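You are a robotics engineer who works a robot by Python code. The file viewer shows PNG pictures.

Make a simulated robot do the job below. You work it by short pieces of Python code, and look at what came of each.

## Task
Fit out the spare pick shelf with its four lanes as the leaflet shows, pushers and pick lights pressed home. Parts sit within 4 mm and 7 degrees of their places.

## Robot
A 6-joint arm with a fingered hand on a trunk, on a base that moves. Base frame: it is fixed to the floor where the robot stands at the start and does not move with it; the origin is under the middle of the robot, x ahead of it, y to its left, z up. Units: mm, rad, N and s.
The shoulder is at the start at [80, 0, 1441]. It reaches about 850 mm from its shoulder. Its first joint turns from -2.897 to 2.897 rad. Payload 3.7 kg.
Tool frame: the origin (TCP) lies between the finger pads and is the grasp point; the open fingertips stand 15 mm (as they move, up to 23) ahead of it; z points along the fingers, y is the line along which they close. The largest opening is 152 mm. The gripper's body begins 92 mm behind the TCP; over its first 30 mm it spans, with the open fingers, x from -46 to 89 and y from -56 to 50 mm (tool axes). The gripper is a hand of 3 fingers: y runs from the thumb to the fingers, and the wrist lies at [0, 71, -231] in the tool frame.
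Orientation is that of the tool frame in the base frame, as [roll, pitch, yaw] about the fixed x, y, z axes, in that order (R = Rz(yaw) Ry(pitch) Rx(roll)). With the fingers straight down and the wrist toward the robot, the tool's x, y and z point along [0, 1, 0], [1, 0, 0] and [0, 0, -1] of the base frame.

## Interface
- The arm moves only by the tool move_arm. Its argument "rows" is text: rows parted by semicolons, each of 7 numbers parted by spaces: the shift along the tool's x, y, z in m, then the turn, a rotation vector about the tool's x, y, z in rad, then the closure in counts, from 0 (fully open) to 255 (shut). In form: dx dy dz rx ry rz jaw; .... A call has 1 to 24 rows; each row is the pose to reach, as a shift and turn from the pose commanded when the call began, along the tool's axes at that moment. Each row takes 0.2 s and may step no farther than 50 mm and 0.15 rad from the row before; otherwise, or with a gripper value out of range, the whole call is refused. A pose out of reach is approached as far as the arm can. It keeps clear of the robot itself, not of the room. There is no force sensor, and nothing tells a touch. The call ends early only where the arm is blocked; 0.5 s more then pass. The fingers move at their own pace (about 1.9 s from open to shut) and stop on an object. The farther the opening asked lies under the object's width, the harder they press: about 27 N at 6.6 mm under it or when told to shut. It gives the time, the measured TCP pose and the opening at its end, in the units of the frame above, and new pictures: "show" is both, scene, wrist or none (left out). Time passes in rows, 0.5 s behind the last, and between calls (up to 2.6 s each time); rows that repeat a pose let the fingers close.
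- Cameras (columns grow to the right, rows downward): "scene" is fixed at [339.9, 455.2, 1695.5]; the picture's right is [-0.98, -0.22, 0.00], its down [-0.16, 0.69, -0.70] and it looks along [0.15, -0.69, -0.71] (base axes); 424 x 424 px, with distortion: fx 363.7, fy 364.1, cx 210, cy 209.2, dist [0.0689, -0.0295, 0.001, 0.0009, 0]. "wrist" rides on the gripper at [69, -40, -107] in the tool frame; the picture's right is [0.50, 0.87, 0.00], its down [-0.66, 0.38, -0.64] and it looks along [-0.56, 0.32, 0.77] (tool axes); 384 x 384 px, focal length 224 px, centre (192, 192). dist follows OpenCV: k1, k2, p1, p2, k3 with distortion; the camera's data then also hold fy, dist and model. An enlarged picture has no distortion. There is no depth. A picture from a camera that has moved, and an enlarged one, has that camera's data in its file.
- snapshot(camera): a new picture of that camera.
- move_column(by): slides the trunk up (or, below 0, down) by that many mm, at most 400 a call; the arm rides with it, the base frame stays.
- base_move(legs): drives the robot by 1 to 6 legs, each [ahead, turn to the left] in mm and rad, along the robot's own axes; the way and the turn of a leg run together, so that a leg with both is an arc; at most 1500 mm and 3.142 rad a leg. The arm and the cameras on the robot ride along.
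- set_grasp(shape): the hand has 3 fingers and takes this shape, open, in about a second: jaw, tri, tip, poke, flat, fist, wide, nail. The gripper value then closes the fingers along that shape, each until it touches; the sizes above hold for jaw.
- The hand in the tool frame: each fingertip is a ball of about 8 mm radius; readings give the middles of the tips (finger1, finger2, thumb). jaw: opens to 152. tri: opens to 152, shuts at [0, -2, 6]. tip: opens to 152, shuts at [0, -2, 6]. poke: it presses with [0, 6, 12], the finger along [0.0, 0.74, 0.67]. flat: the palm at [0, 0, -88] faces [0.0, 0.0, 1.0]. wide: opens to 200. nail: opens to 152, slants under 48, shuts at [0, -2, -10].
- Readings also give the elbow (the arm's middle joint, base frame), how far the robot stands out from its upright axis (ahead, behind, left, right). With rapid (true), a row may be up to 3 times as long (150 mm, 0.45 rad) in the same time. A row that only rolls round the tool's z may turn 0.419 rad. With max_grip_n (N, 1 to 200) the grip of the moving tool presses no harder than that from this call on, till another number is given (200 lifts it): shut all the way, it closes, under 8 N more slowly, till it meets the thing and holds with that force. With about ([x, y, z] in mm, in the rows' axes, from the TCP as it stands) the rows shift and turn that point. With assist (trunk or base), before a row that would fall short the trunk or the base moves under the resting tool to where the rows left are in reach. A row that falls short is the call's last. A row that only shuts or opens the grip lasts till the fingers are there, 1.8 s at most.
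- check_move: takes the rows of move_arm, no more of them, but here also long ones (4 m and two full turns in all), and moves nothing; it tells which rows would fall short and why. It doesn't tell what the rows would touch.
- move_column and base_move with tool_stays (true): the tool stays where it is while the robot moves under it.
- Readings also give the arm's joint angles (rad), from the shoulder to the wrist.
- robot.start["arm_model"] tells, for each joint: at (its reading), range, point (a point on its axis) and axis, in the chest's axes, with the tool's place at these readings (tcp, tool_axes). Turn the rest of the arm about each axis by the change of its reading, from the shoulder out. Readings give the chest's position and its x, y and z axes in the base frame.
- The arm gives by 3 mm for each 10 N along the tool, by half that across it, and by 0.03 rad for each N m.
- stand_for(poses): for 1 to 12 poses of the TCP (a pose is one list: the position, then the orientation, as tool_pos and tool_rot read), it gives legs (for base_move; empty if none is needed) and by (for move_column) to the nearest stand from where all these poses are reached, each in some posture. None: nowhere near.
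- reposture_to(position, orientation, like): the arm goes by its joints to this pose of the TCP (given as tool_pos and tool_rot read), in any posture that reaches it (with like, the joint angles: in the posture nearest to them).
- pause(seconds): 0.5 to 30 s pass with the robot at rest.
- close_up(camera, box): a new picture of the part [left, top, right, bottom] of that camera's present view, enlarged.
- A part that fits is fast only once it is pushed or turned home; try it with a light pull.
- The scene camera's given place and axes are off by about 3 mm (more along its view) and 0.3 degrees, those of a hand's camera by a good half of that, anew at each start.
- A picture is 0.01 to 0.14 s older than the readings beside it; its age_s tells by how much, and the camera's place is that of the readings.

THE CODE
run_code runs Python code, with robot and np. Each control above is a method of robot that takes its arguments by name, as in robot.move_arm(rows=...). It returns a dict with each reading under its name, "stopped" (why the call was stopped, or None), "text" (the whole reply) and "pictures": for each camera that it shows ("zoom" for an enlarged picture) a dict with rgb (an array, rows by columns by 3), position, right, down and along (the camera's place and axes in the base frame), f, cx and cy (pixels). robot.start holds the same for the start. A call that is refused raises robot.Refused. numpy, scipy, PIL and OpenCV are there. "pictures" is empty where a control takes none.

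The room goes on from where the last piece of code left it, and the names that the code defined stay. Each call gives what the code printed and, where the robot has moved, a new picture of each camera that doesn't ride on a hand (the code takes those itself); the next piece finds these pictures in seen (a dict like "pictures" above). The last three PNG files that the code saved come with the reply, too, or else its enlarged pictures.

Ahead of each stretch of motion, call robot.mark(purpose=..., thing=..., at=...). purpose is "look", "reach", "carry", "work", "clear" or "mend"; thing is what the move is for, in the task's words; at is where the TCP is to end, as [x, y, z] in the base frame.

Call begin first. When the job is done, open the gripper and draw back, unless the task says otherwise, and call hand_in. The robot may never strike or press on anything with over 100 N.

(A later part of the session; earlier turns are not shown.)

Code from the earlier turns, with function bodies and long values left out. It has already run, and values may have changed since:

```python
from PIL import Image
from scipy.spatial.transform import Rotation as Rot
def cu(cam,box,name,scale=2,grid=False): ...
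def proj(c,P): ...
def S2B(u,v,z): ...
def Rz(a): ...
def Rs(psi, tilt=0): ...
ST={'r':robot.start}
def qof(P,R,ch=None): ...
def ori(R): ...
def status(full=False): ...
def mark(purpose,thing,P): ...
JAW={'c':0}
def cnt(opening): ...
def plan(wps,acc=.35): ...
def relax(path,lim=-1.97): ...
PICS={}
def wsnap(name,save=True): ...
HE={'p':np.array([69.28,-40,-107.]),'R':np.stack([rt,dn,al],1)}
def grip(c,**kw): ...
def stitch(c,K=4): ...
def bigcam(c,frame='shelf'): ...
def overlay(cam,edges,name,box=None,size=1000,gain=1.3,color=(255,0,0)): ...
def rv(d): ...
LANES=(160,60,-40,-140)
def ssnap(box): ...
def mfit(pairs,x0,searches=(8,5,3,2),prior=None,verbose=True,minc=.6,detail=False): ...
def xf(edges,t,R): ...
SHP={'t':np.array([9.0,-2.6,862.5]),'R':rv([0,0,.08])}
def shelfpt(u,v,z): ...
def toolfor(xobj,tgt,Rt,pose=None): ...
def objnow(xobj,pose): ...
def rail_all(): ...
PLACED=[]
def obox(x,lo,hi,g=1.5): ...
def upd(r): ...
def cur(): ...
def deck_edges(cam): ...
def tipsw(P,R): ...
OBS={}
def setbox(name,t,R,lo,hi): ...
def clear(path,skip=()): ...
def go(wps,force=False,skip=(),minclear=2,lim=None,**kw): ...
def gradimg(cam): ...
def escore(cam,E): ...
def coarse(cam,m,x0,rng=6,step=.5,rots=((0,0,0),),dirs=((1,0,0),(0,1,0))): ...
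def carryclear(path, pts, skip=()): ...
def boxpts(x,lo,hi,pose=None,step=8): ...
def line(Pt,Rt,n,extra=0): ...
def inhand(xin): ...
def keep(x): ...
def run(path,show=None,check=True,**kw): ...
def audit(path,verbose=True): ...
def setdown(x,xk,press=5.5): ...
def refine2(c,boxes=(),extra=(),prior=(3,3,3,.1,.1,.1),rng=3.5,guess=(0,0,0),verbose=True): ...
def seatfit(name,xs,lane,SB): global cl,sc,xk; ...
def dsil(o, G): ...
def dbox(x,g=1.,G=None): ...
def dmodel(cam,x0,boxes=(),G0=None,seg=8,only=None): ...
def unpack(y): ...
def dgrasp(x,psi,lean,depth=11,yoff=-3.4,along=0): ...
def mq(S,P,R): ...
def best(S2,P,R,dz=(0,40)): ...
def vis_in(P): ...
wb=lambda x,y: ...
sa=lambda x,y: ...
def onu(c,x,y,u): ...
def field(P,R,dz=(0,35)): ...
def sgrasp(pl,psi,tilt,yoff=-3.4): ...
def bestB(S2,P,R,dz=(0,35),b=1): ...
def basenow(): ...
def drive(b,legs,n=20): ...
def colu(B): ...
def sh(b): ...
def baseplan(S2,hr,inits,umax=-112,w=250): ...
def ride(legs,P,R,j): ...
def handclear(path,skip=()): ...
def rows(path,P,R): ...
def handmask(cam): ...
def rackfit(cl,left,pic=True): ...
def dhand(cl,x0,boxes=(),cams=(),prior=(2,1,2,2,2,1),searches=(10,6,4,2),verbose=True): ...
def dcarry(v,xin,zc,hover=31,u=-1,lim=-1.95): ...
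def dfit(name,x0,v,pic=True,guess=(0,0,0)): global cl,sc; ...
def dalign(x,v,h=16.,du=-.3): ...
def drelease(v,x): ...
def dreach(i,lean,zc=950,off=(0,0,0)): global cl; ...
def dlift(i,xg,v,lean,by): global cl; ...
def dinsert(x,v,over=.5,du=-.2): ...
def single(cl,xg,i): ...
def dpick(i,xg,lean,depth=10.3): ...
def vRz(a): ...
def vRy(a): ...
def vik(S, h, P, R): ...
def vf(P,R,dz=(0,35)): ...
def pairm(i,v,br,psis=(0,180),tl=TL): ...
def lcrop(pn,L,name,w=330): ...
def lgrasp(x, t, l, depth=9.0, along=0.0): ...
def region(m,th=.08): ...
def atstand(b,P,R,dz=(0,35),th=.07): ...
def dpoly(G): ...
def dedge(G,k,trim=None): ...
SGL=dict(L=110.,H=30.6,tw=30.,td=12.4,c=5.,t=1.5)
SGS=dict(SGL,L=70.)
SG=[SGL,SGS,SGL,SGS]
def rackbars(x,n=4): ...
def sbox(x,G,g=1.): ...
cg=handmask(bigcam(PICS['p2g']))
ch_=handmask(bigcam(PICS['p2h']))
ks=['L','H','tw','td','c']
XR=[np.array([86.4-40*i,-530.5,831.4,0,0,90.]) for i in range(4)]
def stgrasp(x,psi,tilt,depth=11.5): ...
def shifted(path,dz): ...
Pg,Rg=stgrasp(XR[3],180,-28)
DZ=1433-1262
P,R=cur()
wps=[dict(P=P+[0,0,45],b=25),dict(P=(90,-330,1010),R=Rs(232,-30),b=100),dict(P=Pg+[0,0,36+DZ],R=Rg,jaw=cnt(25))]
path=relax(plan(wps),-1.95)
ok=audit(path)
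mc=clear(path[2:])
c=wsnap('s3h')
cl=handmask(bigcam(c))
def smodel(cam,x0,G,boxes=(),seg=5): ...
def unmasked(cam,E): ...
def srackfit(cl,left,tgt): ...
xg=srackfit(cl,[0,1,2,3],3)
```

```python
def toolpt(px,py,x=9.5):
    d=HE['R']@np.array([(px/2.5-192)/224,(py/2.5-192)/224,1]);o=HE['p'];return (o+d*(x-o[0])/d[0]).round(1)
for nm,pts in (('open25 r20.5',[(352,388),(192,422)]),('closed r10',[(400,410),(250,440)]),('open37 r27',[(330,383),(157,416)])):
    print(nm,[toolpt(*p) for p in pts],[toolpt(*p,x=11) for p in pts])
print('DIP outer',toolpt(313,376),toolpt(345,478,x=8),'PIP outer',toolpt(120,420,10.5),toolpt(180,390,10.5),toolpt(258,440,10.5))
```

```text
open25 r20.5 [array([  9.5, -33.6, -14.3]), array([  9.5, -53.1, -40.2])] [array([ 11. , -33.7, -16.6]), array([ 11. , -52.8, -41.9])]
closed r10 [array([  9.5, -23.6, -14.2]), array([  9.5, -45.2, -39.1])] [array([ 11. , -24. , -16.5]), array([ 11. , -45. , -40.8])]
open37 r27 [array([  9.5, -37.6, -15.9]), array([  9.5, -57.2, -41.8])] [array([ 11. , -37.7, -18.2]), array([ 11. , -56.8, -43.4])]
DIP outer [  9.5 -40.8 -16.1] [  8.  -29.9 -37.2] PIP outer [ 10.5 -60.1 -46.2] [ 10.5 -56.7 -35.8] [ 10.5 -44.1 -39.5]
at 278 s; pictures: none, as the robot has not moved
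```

```python
def spick(i,xg,psi,tilt,depth=11.5):
    Pg,Rg=stgrasp(xg,psi,tilt,depth);mark('reach','stop',Pg)
    pa=[(p,r,cnt(21)) for p,r,j in line(Pg,Rg,5)]
    assert audit(pa) and qof(Pg,Rg)[3]>.6;run(pa);OBS.pop('st%d'%i)
    grip(255,max_grip_n=25);t=np.array(ST['r']['fingertips']);assert 10<(t[0,1]+t[1,1])/2-t[2,1]<22
def shand(name,x0,G,boxes=(),pic=True):
    global cl
    c=wsnap(name,False);stitch(c);cl=handmask(bigcam(c));m=smodel(cl,x0,G,boxes)
    x=mfit([(cl,m)],x0,searches=(10,6,3,2),prior=[3,3,3,4,4,4],minc=1.)
    if pic:overlay(cl,m(x),'a',box=[300,150,1250,1250],size=800,gain=1.3)
    return x
XSS={v:np.r_[shelfpt(0,v,0),0,0,90.08] for v in LANES}
spick(3,xg,180,-28);xin=keep(xg)
mark('carry','stop',stgrasp(XSS[-40],180,-28)[0])
upd(robot.move_column(by=125));status()
x=shand('s3l',inhand(xin),SGS);print(inhand(xin))
```

```text
rows 5 min margin 0.74 at 4 elbow min 0.78 body 331 at 4 max dq 0.03 zmin 855 end q [ 0.52  0.88  0.    0.78  0.64 -1.11  1.52]
t 280.1 stopped None | P [ -37.5 -525.1  853.6] psi 179.82 rx -0.23 tilt -27.67 | open 3.3 q [0.52, 0.885, 0.0, 0.768, 0.632, -1.101, 1.524]
   S [-248.  114. 1260.] h -45.3 tips [[6.0, 3.4, 4.8], [-7.5, 3.3, 5.0], [0.1, -11.3, 6.3]]
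t 282.2 stopped None | P [ -38.  -525.9  978. ] psi 179.94 rx -0.23 tilt -27.67 | open 3.0 q [0.52, 0.883, 0.0, 0.771, 0.632, -1.101, 1.524]
   S [-250.  113. 1385.] h -45.3 tips [[5.1, 2.9, 4.9], [-4.9, 3.0, 4.9], [-0.2, -10.1, 6.2]]
fit [ -35.01 -528.54  946.08   -0.1     2.16   90.02] sd [0.04 0.04 0.19 0.17 0.19 0.07] n [50] mad [0.06]
[ -35.32853293 -528.98875884  954.52058733   -0.            0.           90.22831603]
at 282 s; pictures: scene, a.png
```

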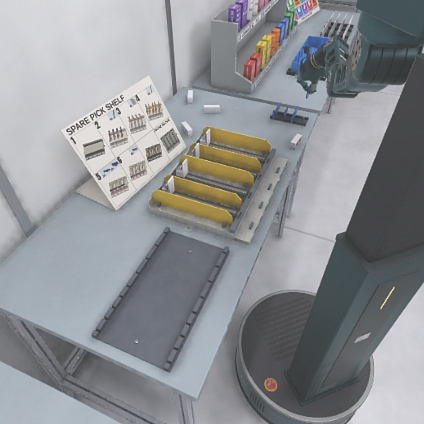

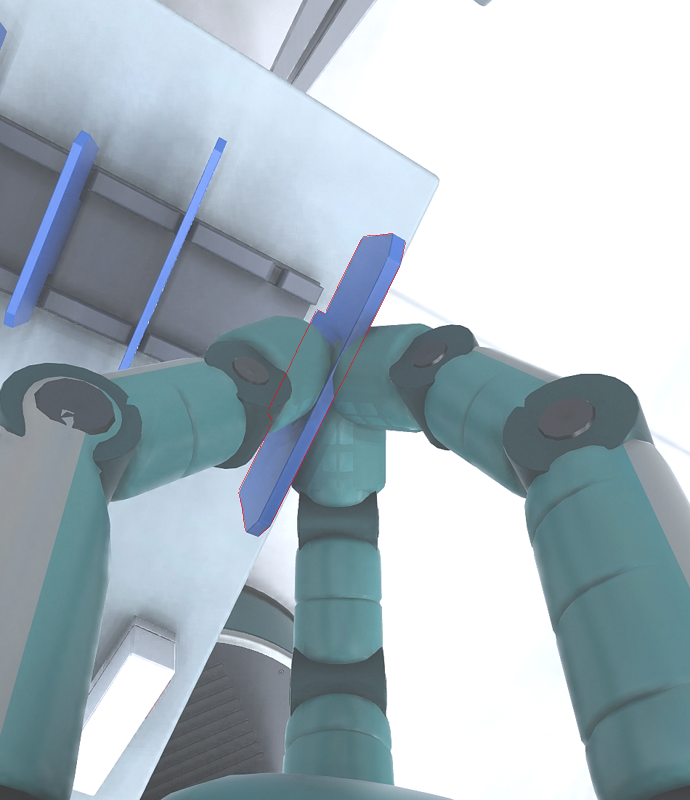

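```python
sq=proj(dict(robot.start['pictures']['scene']),S2B(-35,-528,965))[0];sc=ssnap([int(sq[0])-22,int(sq[1])-22,int(sq[0])+22,int(sq[1])+22])
overlay(sc,smodel(sc,x,SGS)(x),'b',box=[0,0,sc['rgb'].shape[1],sc['rgb'].shape[0]],size=800,gain=1.3)
z=cu('wrist',[140,100,250,250],'a',2.4)
P,R=cur();print(R.T@(x[:3]+[0,0,31]-P),tipsw(P,R))
```

```text
[ 1.87947419 -2.97462254  2.00940794] [[ -40.9 -532.7  976. ]
 [ -41.  -523.9  971.4]
 [ -27.9 -528.7  972.4]]
at 282 s; pictures: b.png, a.png
```

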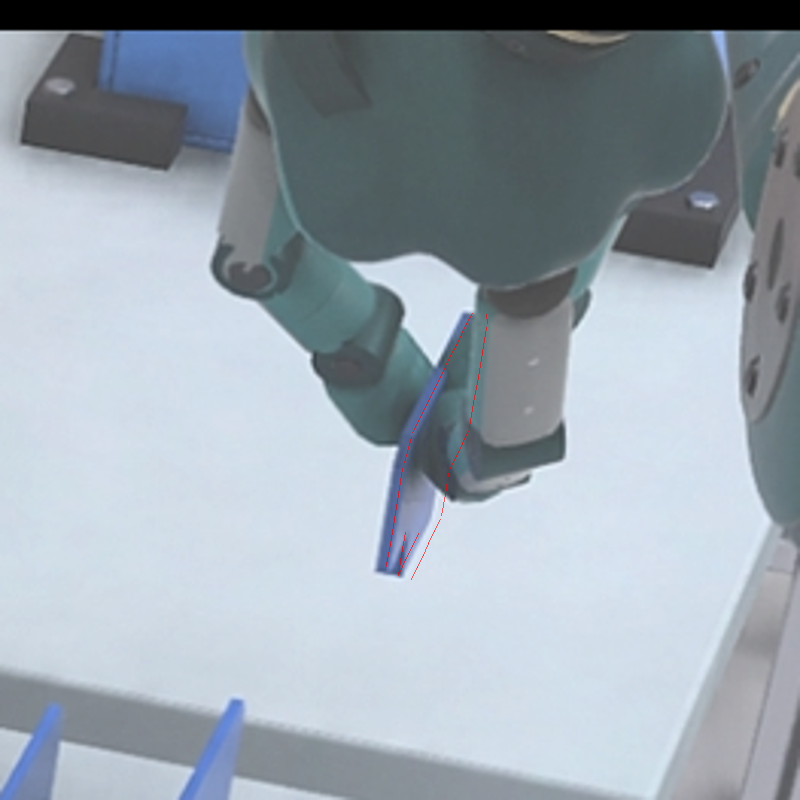

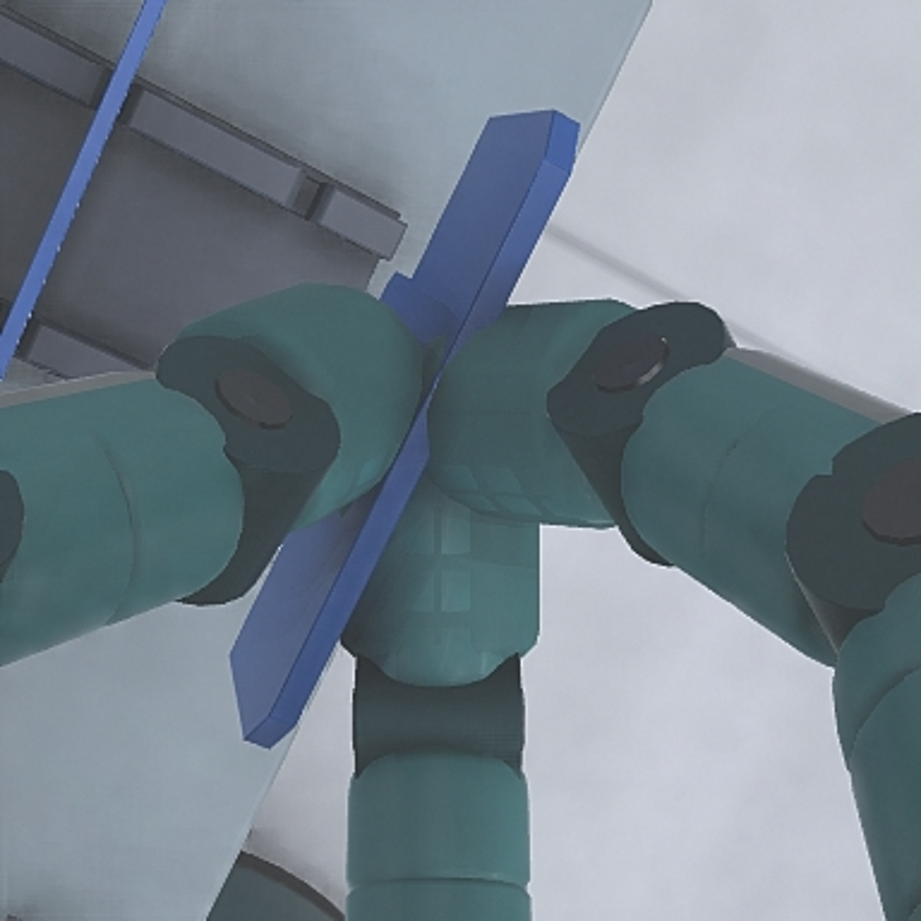

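```python
x_before=x.copy();xin=keep(x)
upd(robot.pause(seconds=1.0));status()
x=shand('s3l2',inhand(xin),SGS);print((keep(x)[0]-xin[0]).round(2))
```

```text
t 283.2 stopped None | P [ -38.  -525.9  978.5] psi 179.82 rx -0.23 tilt -27.79 | open 3.0 q [0.52, 0.883, 0.0, 0.771, 0.632, -1.103, 1.524]
   S [-250.  113. 1385.] h -45.3 tips [[5.1, 2.9, 4.9], [-4.9, 3.0, 4.9], [-0.2, -10.1, 6.2]]
fit [ -35.03 -528.61  946.52   -0.2     2.23   89.91] sd [0.04 0.04 0.19 0.18 0.2  0.07] n [50] mad [0.04]
[-0.03  0.01  0.06]
at 283 s; pictures: scene, a.png
```

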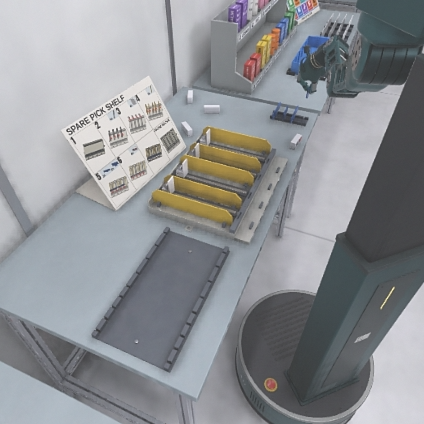

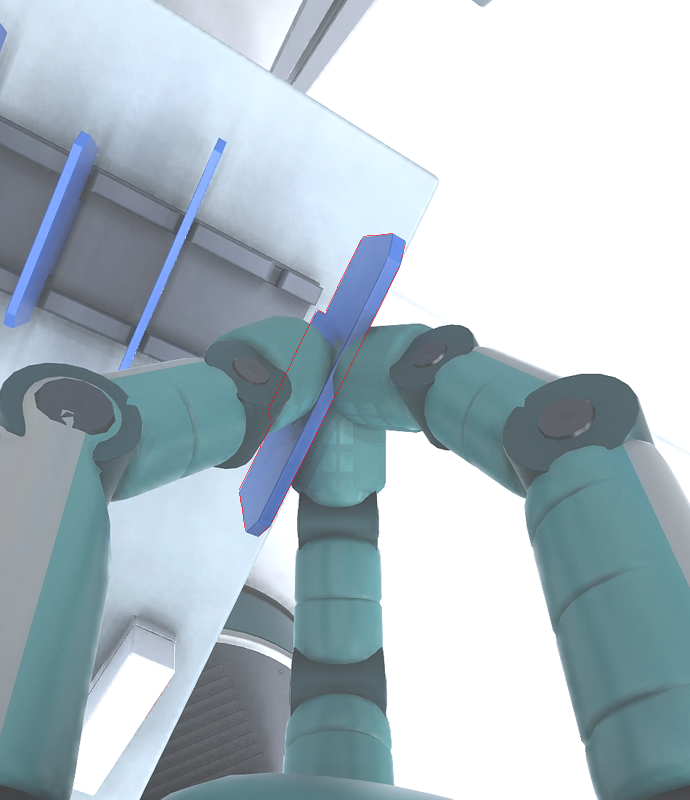

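```python
def sfit(name,x0,v,G,pic=True,useS=True,seated=False):
    global cl,sc
    c=wsnap(name,False);stitch(c);pr=c['pose'];c['pose_read']=pr
    cl=refine2(c,sbox(x0,G,2),extra=deck_edges(bigcam(c)));ST['pose']=c['pose'];handmask(cl);x0=objnow(x0,pr)
    q=proj(dict(robot.start['pictures']['scene']),S2B(*(x0[:3]+[0,0,5])))[0];h=30;sc=ssnap([int(q[0])-h,int(q[1])-h,int(q[0])+h,int(q[1])+h])
    bx=PLACED+([(SHP['t'],SHP['R'],np.array([-7.5,-225,-40]),np.array([7.5,225,-.2]))] if seated else [])
    m=smodel(cl,x0,G,bx);x=mfit([(cl,m)],x0,searches=(8,5,3,2),prior=[3,3,3,4,4,4],minc=1.)
    ms=smodel(sc,x,G,bx)
    if useS: x=mfit([(cl,m),(sc,ms)],x,searches=(4,3,2),prior=[3,3,3,4,4,4],minc=1.)
    Rx_=rv(x[3:]);loc=lambda a:(SHP['R'].T@(x[:3]+Rx_@[a,0,-12]-SHP['t'])-[0,v+a,0]).round(2)
    print('tab corners -v',loc(-15),'+v',loc(15),'angles',np.degrees(Rot.from_matrix(Rx_@rv(XSS[v][3:]).T).as_rotvec()).round(2))
    if pic:
        overlay(cl,m(x)+cl['E'],'a',box=[250,100,1350,1300],size=1000,gain=1.3);overlay(sc,ms(x)+xf(rail_all()[2:],SHP['t'],SHP['R']),'b',box=[0,0,sc['rgb'].shape[1],sc['rgb'].shape[0]],size=800,gain=1.3)
    return x
xin=keep(x);HP=boxpts(x,(-35,-1.5,-12),(35,1.5,31))
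Pt,Rt=toolfor(x,XSS[-40][:3]+[-2,-1,24],rv(XSS[-40][3:]));print(Pt,ori(Rt));P,R=cur()
wps=[dict(P=(5,-300,975),b=100,v=.7),dict(P=(Pt[0],Pt[1],966),R=Rt,b=28,v=.7),dict(P=Pt,v=.5)]
path=plan(wps,acc=.25);ok=audit(path);mc=clear(path);cc=carryclear(path,HP)
assert ok and mc>5 and cc>5
run(path);status()
x=sfit('s3a',inhand(xin),-40,SGS)
```

```text
[  3.37593259 -41.80241397 918.46178354] psi 179.98 rx 1.04 tilt -26.24
rows 20 min margin 0.15 at 16 elbow min 0.82 body 25 at 19 max dq 0.19 zmin 918 end q [-0.5  -0.3   0.    2.29 -0.15 -1.18  2.69]
clearance [('dv0', (24, 19, 6)), ('dv-80', (26, 19, 0)), ('trk-40', (33, 19, 5)), ('rail', (37, 19, 5))]
carried [('trk-40', (9, 19)), ('dv-80', (10, 19)), ('dv0', (11, 17)), ('rail', (12, 19))]
t 287.6 stopped None | P [  2.5 -41.4 917.3] psi 180.48 rx 1.29 tilt -26.31 | open 3.0 q [-0.499, -0.311, 0.0, 2.295, -0.143, -1.162, 2.677]
   S [-250.  113. 1385.] h -45.3 tips [[5.1, 2.9, 4.9], [-4.7, 3.1, 4.0], [-0.2, -10.1, 6.2]]
fit [-0.87 -1.34 -0.12 -0.01  0.05  0.12] sd [0.13 0.08 0.09 0.06 0.13 0.01] n [157] mad [0.11]
fit [  7.3  -41.9  885.33  -0.29  -0.25  90.05] sd [0.05 0.04 0.21 0.18 0.2  0.07] n [53] mad [0.08]
fit [  7.3  -41.9  885.32  -0.28  -0.22  90.05] sd [0.04 0.04 0.16 0.17 0.19 0.06] n [51, 36] mad [0.06, 0.11]
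tab corners -v [-1.7   0.7  10.83] +v [-1.68  0.7  10.82] angles [-0.04 -0.31 -0.03]
at 288 s; pictures: scene, a.png, b.png
```

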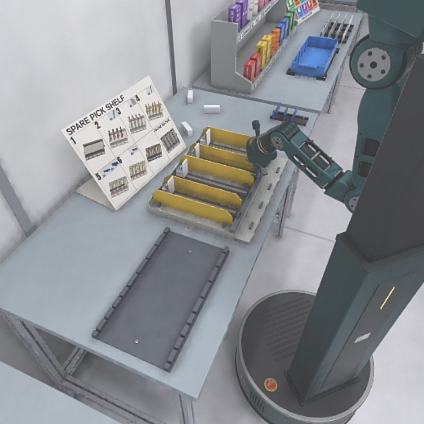

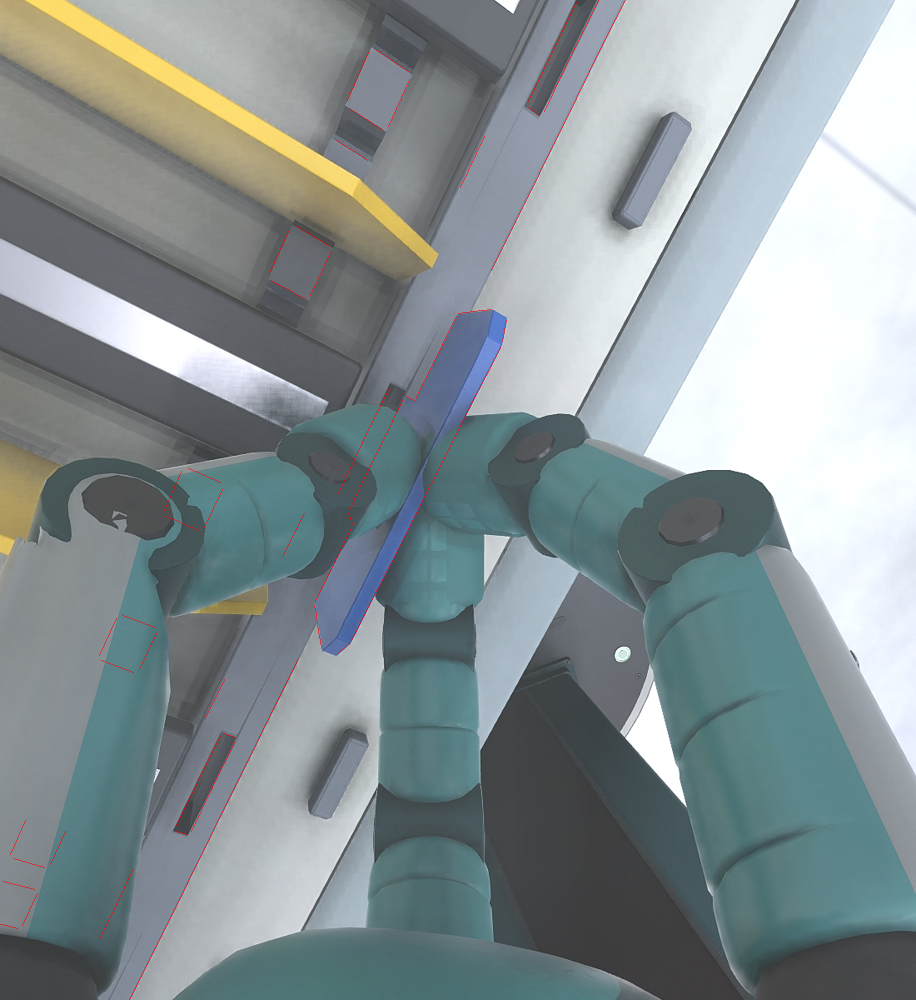

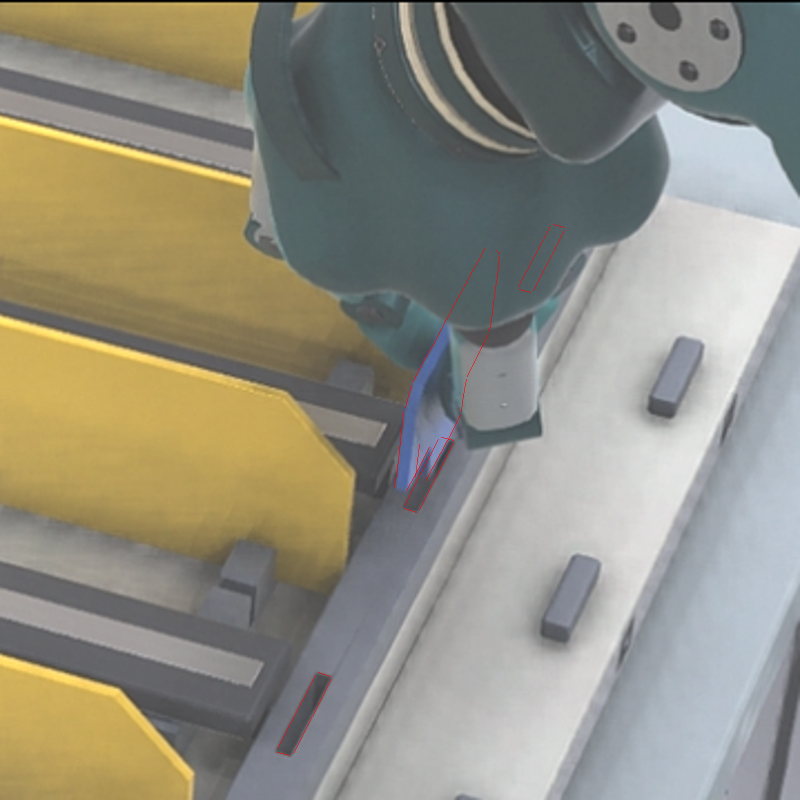

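```python
def salign(x,v,h=2.5):
    Pt,Rt=toolfor(x,XSS[v][:3]+[0,0,12+h],rv(XSS[v][3:]));pa=line(Pt,Rt,3);assert audit(pa);run(pa);status()
xin=keep(x);salign(x,-40)
x=sfit('s3b',inhand(xin),-40,SGS)
```

```text
rows 3 min margin 0.28 at 0 elbow min 2.26 body 23 at 0 max dq 0.02 zmin 909 end q [-0.51 -0.3   0.    2.26 -0.15 -1.14  2.69]
t 288.5 stopped None | P [  2.9 -41.4 908.6] psi 180.48 rx 1.29 tilt -26.31 | open 3.0 q [-0.497, -0.312, 0.0, 2.265, -0.143, -1.131, 2.681]
   S [-250.  113. 1385.] h -45.3 tips [[5.1, 2.9, 4.9], [-4.7, 3.1, 4.0], [-0.2, -10.1, 6.2]]
fit [-2.12 -0.59 -0.77 -0.12  0.09  0.11] sd [0.11 0.06 0.08 0.05 0.13 0.01] n [155] mad [0.11]
fit [  9.04 -42.49 877.65  -0.31  -0.17  90.07] sd [0.04 0.05 0.22 0.2  0.23 0.07] n [49] mad [0.1]
fit [  8.99 -42.5  877.38  -0.31  -0.27  90.06] sd [0.04 0.04 0.16 0.19 0.22 0.07] n [51, 36] mad [0.12, 0.19]
tab corners -v [0.01 0.1  2.88] +v [0.02 0.1  2.87] angles [-0.03 -0.37 -0.02]
at 289 s; pictures: scene, a.png, b.png
```

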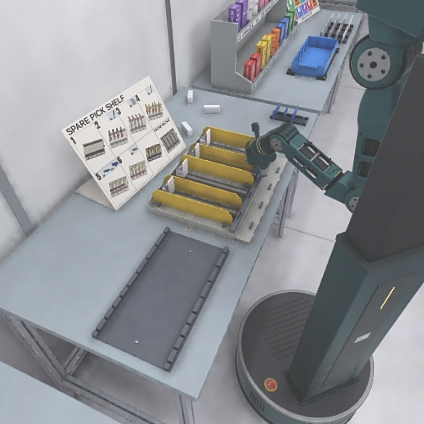

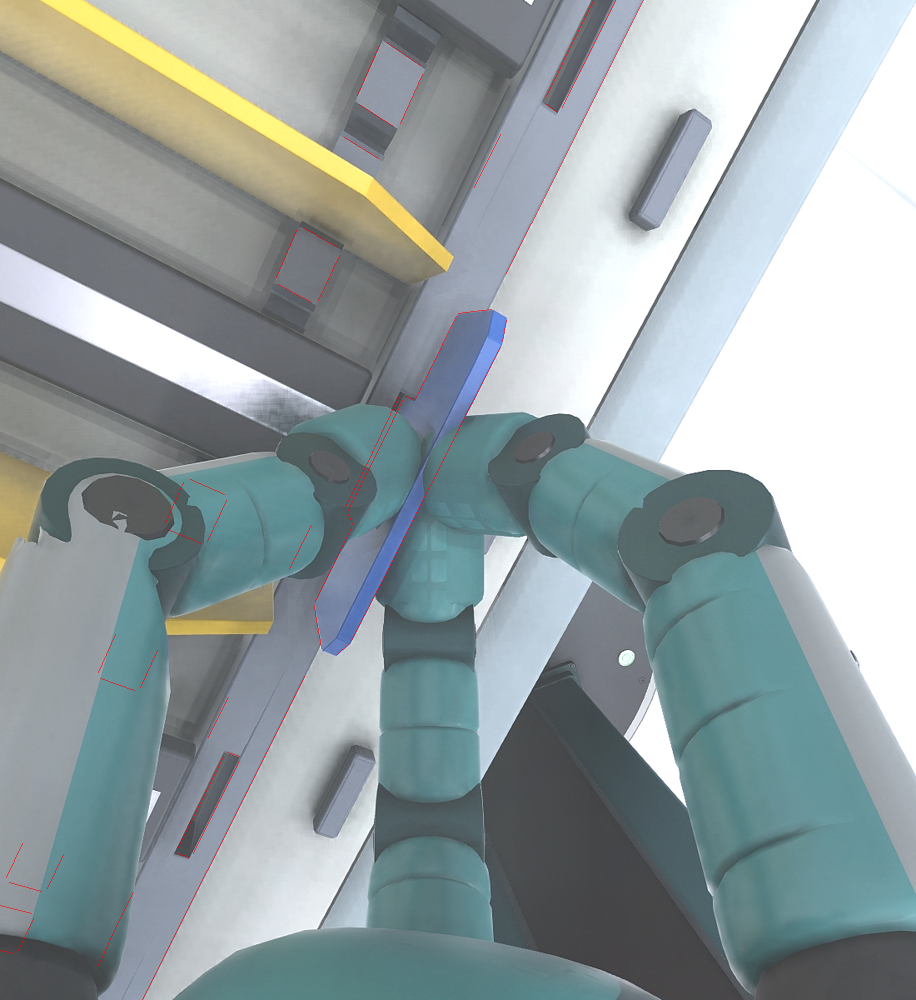

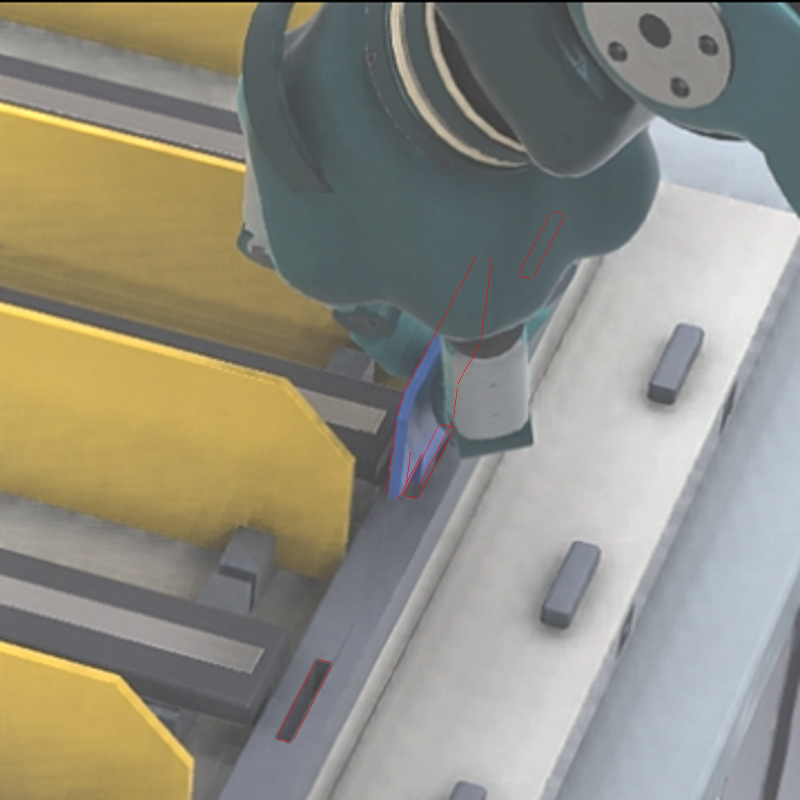

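```python
def sinsert(name,x,v,G):
    xin=keep(x);Pt,Rt=toolfor(x,XSS[v][:3],rv(XSS[v][3:]));P,R=cur();h=P[2]-Pt[2]
    Pt,Rt=toolfor(x,XSS[v][:3],rv(x[3:]))
    run([(Pt+[0,0,k],Rt,255) for k in (h-1.5,h-3.5,8.5)]);status()
    x=sfit(name+'i',inhand(xin),v,G,seated=True,pic=False);zz=x[2]-862.5
    if zz>10.5: print('NOT IN',zz);return x,False
    P,R=cur();run([(P+[0,0,-k],R,255) for k in (2.5,zz-2.5,zz+.6)]);status()
    x=sfit(name+'c',np.r_[XSS[v][:2],862.6,x[3:]],v,G,seated=True);return x,True
x,ok=sinsert('s3',x,-40,SGS)
```

```text
t 289.4 stopped None | P [  4.  -42.1 903. ] psi 180.48 rx 1.29 tilt -26.31 | open 3.0 q [-0.497, -0.316, 0.0, 2.244, -0.145, -1.107, 2.684]
   S [-250.  113. 1385.] h -45.3 tips [[5.1, 2.9, 4.9], [-4.7, 3.1, 4.0], [-0.2, -10.1, 6.2]]
fit [-1.17 -1.31 -0.26 -0.01  0.01  0.08] sd [0.1  0.07 0.09 0.07 0.13 0.02] n [162] mad [0.1]
fit [  9.11 -42.51 871.67  -0.28   0.    90.09] sd [0.04 0.06 0.2  0.23 0.25 0.08] n [46] mad [0.1]
fit [  9.1  -42.53 871.57  -0.52   0.15  90.17] sd [0.04 0.05 0.18 0.23 0.25 0.08] n [46, 30] mad [0.11, 0.33]
tab corners -v [ 0.12 -0.02 -2.82] +v [ 0.07 -0.02 -3.04] angles [-0.43 -0.23  0.09]
t 290.3 stopped None | P [  3.6 -42.  894.6] psi 180.48 rx 1.39 tilt -26.42 | open 3.0 q [-0.497, -0.323, 0.0, 2.213, -0.148, -1.066, 2.69]
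   S [-250.  113. 1385.] h -45.3 tips [[5.1, 2.9, 4.9], [-4.7, 3.1, 4.0], [-0.2, -10.1, 6.2]]
fit [-1.76 -1.07  0.46 -0.08  0.04  0.07] sd [0.08 0.05 0.07 0.05 0.12 0.01] n [166] mad [0.11]
fit [ 11.12 -41.3  864.79   0.82   3.64  90.05] sd [0.11 0.11 0.62 0.35 0.42 0.11] n [34] mad [0.27]
fit [ 11.25 -41.29 865.82   0.59   4.22  90.13] sd [0.09 0.11 0.48 0.37 0.41 0.1 ] n [37, 9] mad [0.3, 0.51]
tab corners -v [ 1.6   0.84 -8.05] +v [ 1.52  0.81 -9.26] angles [-2.31  3.05  0.09]
at 290 s; pictures: scene, a.png, b.png
```

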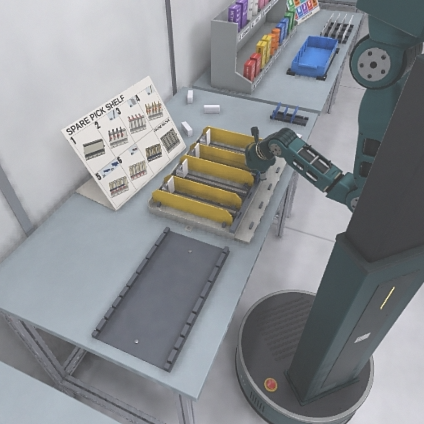

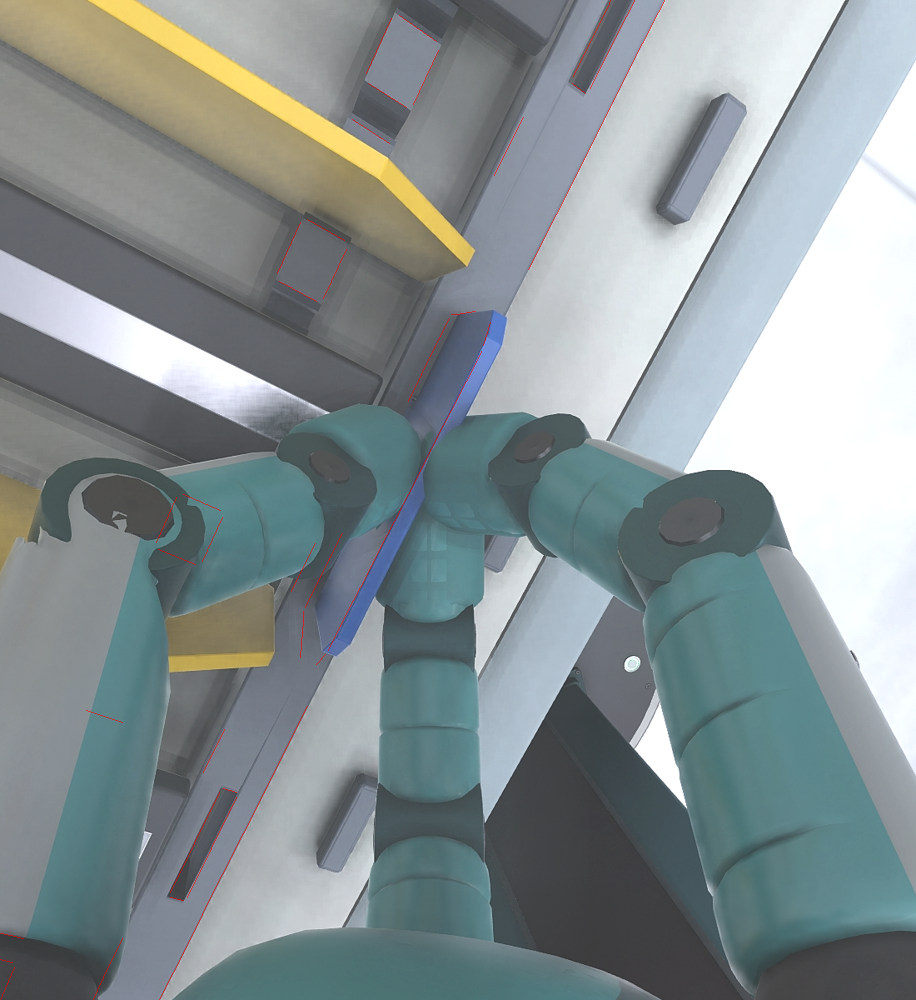

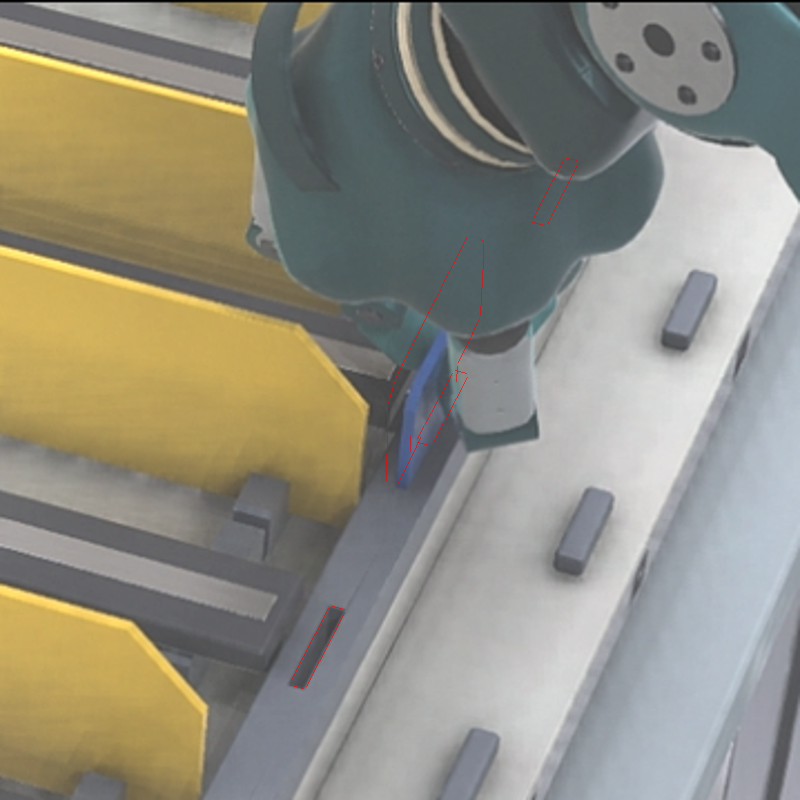

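```python
def sinsert(name,x,v,G):
    xin=keep(x);Pt,Rt=toolfor(x,XSS[v][:3],rv(x[3:]));P,R=cur();h=P[2]-Pt[2]
    run([(Pt+[0,0,k],Rt,255) for k in (h-1.5,h-3.5,8.5)]);status()
    x=sfit(name+'i',inhand(xin),v,G,seated=True,pic=False);zz=x[2]-862.5
    if zz>10.5: print('NOT IN',zz);return x,False
    xin=keep(x);P,R=cur();run([(P+[0,0,-k],R,255) for k in (2.5,zz-2.5,zz+.6)]);status()
    x=sfit(name+'c',inhand(xin),v,G,seated=True);return x,True
ST.pop('pose',None)
x=sfit('s3c',inhand(xin),-40,SGS,seated=True)
```

```text
fit [-1.76 -1.07  0.46 -0.08  0.04  0.07] sd [0.08 0.05 0.07 0.05 0.12 0.01] n [165] mad [0.11]
fit [  9.3  -42.7  862.59  -0.31   0.01  90.12] sd [0.04 0.06 0.21 0.25 0.27 0.08] n [48] mad [0.12]
fit [  9.29 -42.72 862.49  -0.37   0.04  90.14] sd [0.04 0.06 0.19 0.23 0.26 0.08] n [46, 19] mad [0.12, 0.22]
tab corners -v [  0.29  -0.17 -11.94] +v [  0.26  -0.17 -12.07] angles [-0.26 -0.21  0.06]
at 290 s; pictures: a.png, b.png
```

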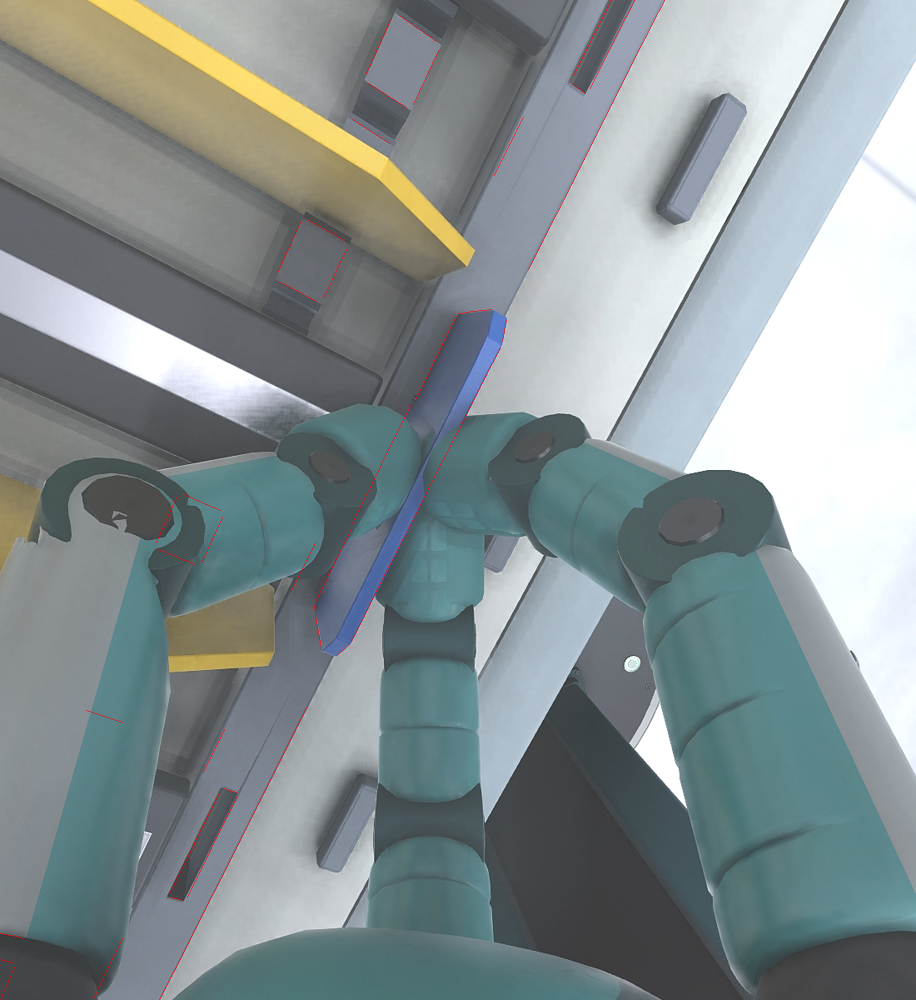

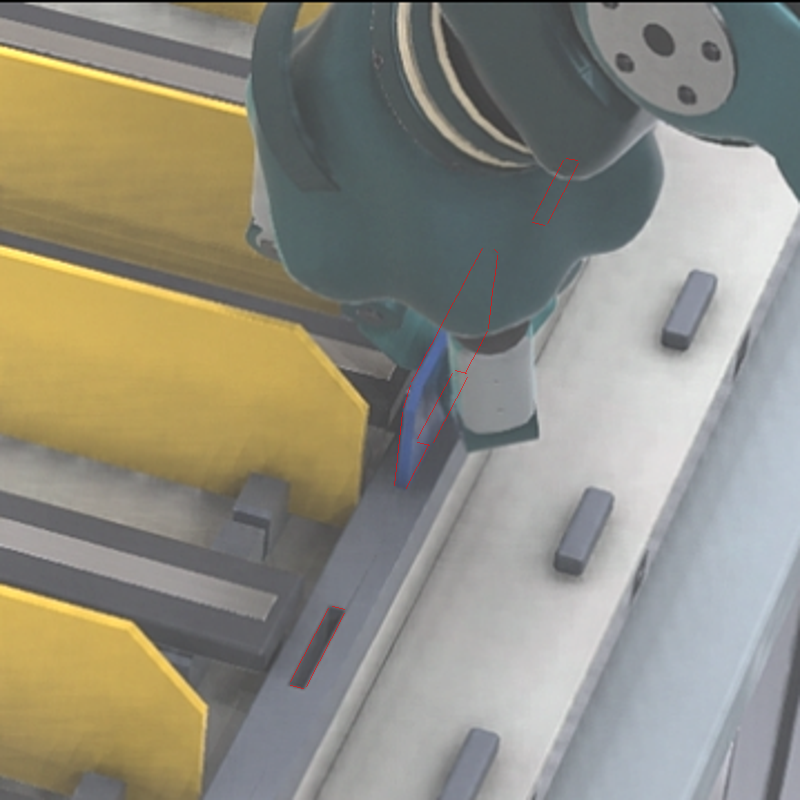

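```python
def srelease(v,x,G):
    P,R=cur();mark('clear','stop',P+[0,0,55]);grip(cnt(22))
    xs=XSS[v].copy();setbox('sp%d'%v,xs[:3],rv(xs[3:]),(-G['L']/2,-1.5,0),(G['L']/2,1.5,31));PLACED.extend(sbox(xs,G,1))
srelease(-40,x,SGS)
for leg in ([145,-.785],[170,-.785],[130,-.7],[170,-.9]):
    B=drive(basenow(),[leg]);b=B[-1];print(leg,b[:2].round(),np.degrees(b[2]).round(),'col',colu(B).max().round(),sh(b).round())
    for t in (-15,-10,0):print('  ',t,[atstand(b,*stgrasp(XR[i],180,t)) for i in (0,2)],atstand(b,*stgrasp(XSS[-140],180,t),dz=(0,30)))
Image.fromarray(wsnap('s3r',False)['rgb']).resize((700,700)).save('w.png')
```

```text
t 291.4 stopped None | P [  1.8 -42.3 892.7] psi 180.48 rx 1.29 tilt -26.31 | open 24.4 q [-0.494, -0.325, 0.0, 2.211, -0.145, -1.063, 2.686]
   S [-250.  113. 1385.] h -45.3 tips [[15.1, 9.5, 5.9], [-14.7, 8.6, 4.8], [-1.1, -20.8, 6.0]]
[145, -0.785] [-252.   40.] -90.0 col -131.0 [-252.  -40.]
   -15 ['B0.47[1105-1395]', 'B0.50[1105-1445]'] B0.15[1355-1475]
   -10 ['B0.43[1105-1365]', 'B0.46[1115-1425]'] B0.23[1345-1475]
   0 ['B0.31[1105-1295]', 'B0.35[1125-1365]'] B0.32[1335-1475]
[170, -0.785] [-243.   17.] -90.0 col -122.0 [-243.  -63.]
   -15 ['B0.51[1105-1425]', 'B0.53[1145-1475]'] B0.05[]
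   -10 ['B0.46[1105-1405]', 'B0.49[1155-1455]'] B0.11[1365-1475]
   0 ['B0.36[1105-1345]', 'B0.38[1165-1405]'] B0.28[1355-1475]
[130, -0.7] [-252.   55.] -85.0 col -138.0 [-246.  -25.]
   -15 ['B0.45[1105-1375]', 'B0.49[1105-1425]'] B0.23[1355-1475]
   -10 ['B0.40[1105-1345]', 'B0.43[1105-1405]'] B0.29[1355-1475]
   0 ['B0.28[1105-1265]', 'B0.33[1105-1345]'] B0.31[1335-1475]
[170, -0.9] [-252.   15.] -97.0 col -101.0 [-261.  -64.]
   -15 ['B0.50[1105-1415]', 'B0.53[1125-1465]'] B0.05[]
   -10 ['B0.46[1105-1395]', 'B0.49[1135-1445]'] B0.08[1345-1475]
   0 ['B0.35[1105-1335]', 'B0.38[1145-1395]'] B0.25[1335-1475]
at 291 s; pictures: scene, w.png
```

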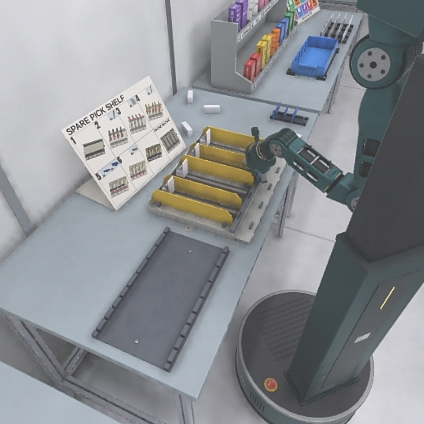

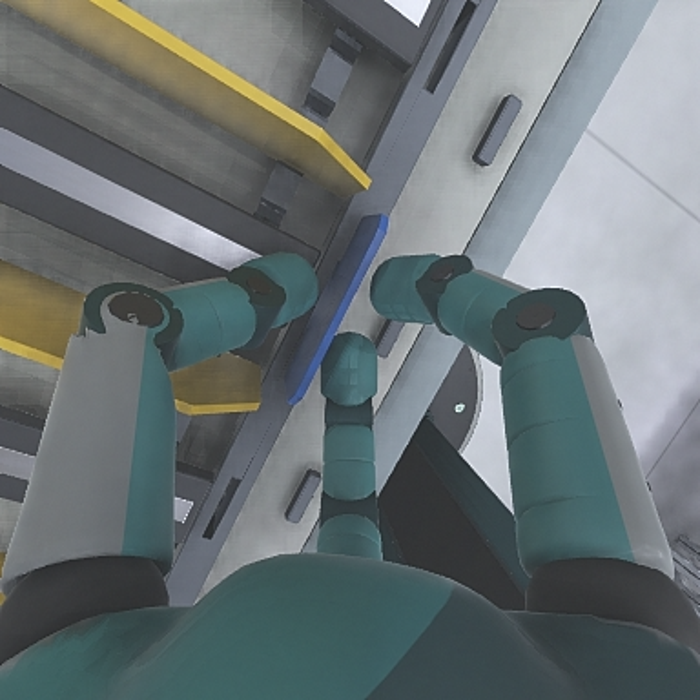

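```python
legs=[[145.,-.785]];P,R=cur();Pu=P+[0,0,52]
assert handclear(ride(legs,Pu,R,JAW['c']))>12
go([dict(P=Pu)],minclear=-99)
Pg,Rg=stgrasp(XR[2],180,-9);mark('reach','stop',Pg)
upd(robot.base_move(legs=legs));status()
wps=[dict(P=Pg+[-12,14,62],R=Rg,b=25,jaw=cnt(25)),dict(P=Pg+[-1,2,34],v=.7)]
path=relax(plan(wps),-1.95);ok=audit(path);mc=clear(path);assert ok and mc>7
run(path);status()
c=wsnap('s2h',False);stitch(c);cl=handmask(bigcam(c))
xg=srackfit(cl,[0,1,2],2);print(xg)
```

```text
hand clearance [('dv-80', (22, 2, 10)), ('sp-40', (32, 0, 5)), ('dv0', (34, 0, 5)), ('dv-200', (50, 8, 10))]
rows 4 min margin 0.19 at 3 elbow min 2.23 body 18 at 0 max dq 0.08 zmin 899 end q [-0.49 -0.28  0.    2.38 -0.13 -1.28  2.65]
clearance [('sp-40', (1, 0, 10)), ('trk-40', (14, 0, 10)), ('rail', (16, 0, 5)), ('dv0', (23, 0, 11))]
t 292.6 stopped None | P [  3.4 -42.6 945.4] psi 180.48 rx 1.39 tilt -26.31 | open 24.0 q [-0.492, -0.274, 0.0, 2.381, -0.131, -1.279, 2.653]
   S [-250.  113. 1385.] h -45.3 tips [[15.4, 8.4, 6.1], [-15.3, 8.8, 6.9], [0.8, -19.4, 5.7]]
t 295.5 stopped None | P [-187.1 -328.8  944.8] psi 135.10 rx 0.94 tilt -26.53 | open 24.0 q [-0.503, -0.271, 0.0, 2.379, -0.143, -1.29, 2.656]
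   S [-255.  -39. 1385.] h -90.6 tips [[15.4, 8.4, 6.1], [-15.3, 8.8, 6.9], [0.8, -19.4, 5.7]]
rows 10 min margin 0.20 at 0 elbow min 1.06 body 39 at 0 max dq 0.25 zmin 891 end q [-0.4   0.61  0.    1.06  0.61 -1.29  1.85]
clearance [('st2', (15, 9, 5)), ('st1', (23, 9, 10)), ('srack', (40, 9, 5)), ('table', (56, 9, 5))]
t 297.9 stopped None | P [   3.3 -526.9  889.2] psi 180.03 rx 0.15 tilt -9.00 | open 26.8 q [-0.401, 0.607, 0.0, 1.07, 0.609, -1.295, 1.85]
   S [-254.  -39. 1385.] h -90.6 tips [[17.8, 10.4, 5.0], [-17.5, 9.9, 6.1], [0.1, -20.8, 5.8]]
fit [-1.08  2.59 -1.88  0.13] sd [0.01 0.04 0.04 0.02] n [213] mad [0.17]
[   5.31653308 -527.90644498  829.51644514    0.            0.           90.13412245]
at 298 s; pictures: scene, a.png
```

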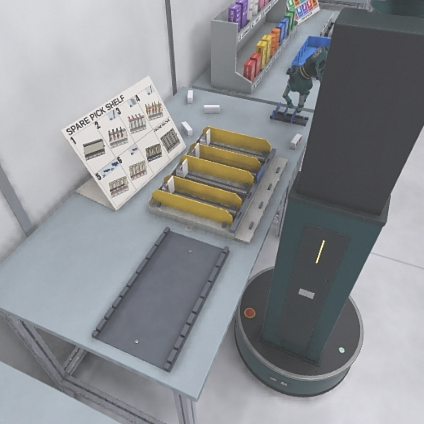

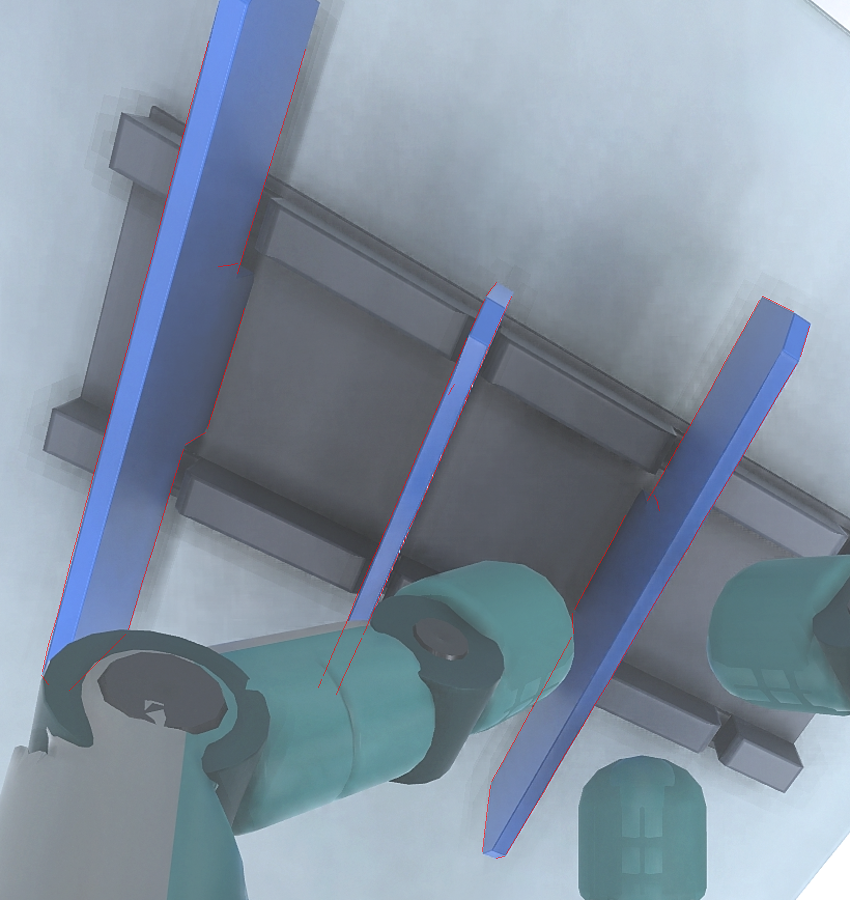

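```python
spick(2,xg,180,-9);xin=keep(xg)
x=shand('s2g',xg,SGL,rackbars(xg),pic=False);xin=keep(x)
mark('carry','stop',stgrasp(XSS[-140],180,-9)[0])
P,R=cur();run([(P+[0,0,k],R,255) for k in (4,13,28,42,48)]);status()
x=shand('s2l',inhand(xin),SGL);print('slid',(R@(keep(x)[0]-xin[0])).round(2))
```

```text
rows 5 min margin 0.73 at 0 elbow min 0.90 body 291 at 0 max dq 0.05 zmin 855 end q [-0.4   0.63  0.    0.9   0.64 -1.17  1.75]
t 300.3 stopped None | P [   1.  -527.   856.9] psi 179.86 rx 0.20 tilt -9.00 | open 2.9 q [-0.398, 0.62, 0.0, 0.922, 0.639, -1.183, 1.763]
   S [-254.  -39. 1385.] h -90.6 tips [[7.1, 4.0, 6.5], [-7.5, 5.0, 5.7], [-0.3, -12.5, 5.7]]
fit [   4.72 -528.9   829.69    0.85   -0.75   92.14] sd [0.46 0.37 2.03 1.22 1.47 0.53] n [65] mad [0.06]
t 301.8 stopped None | P [   1.2 -527.8  904.7] psi 179.98 rx -0.15 tilt -9.00 | open 1.2 q [-0.4, 0.611, 0.0, 1.121, 0.597, -1.34, 1.881]
   S [-255.  -39. 1385.] h -90.6 tips [[6.6, 2.5, 4.6], [-6.3, 3.4, 6.0], [-0.5, -9.9, 6.5]]
fit [   3.04 -528.04  875.03    3.72    5.93   90.23] sd [0.07 0.07 0.28 0.19 0.25 0.06] n [83] mad [0.22]
slid [-1.75  1.62 -2.45]
at 302 s; pictures: scene, a.png
```

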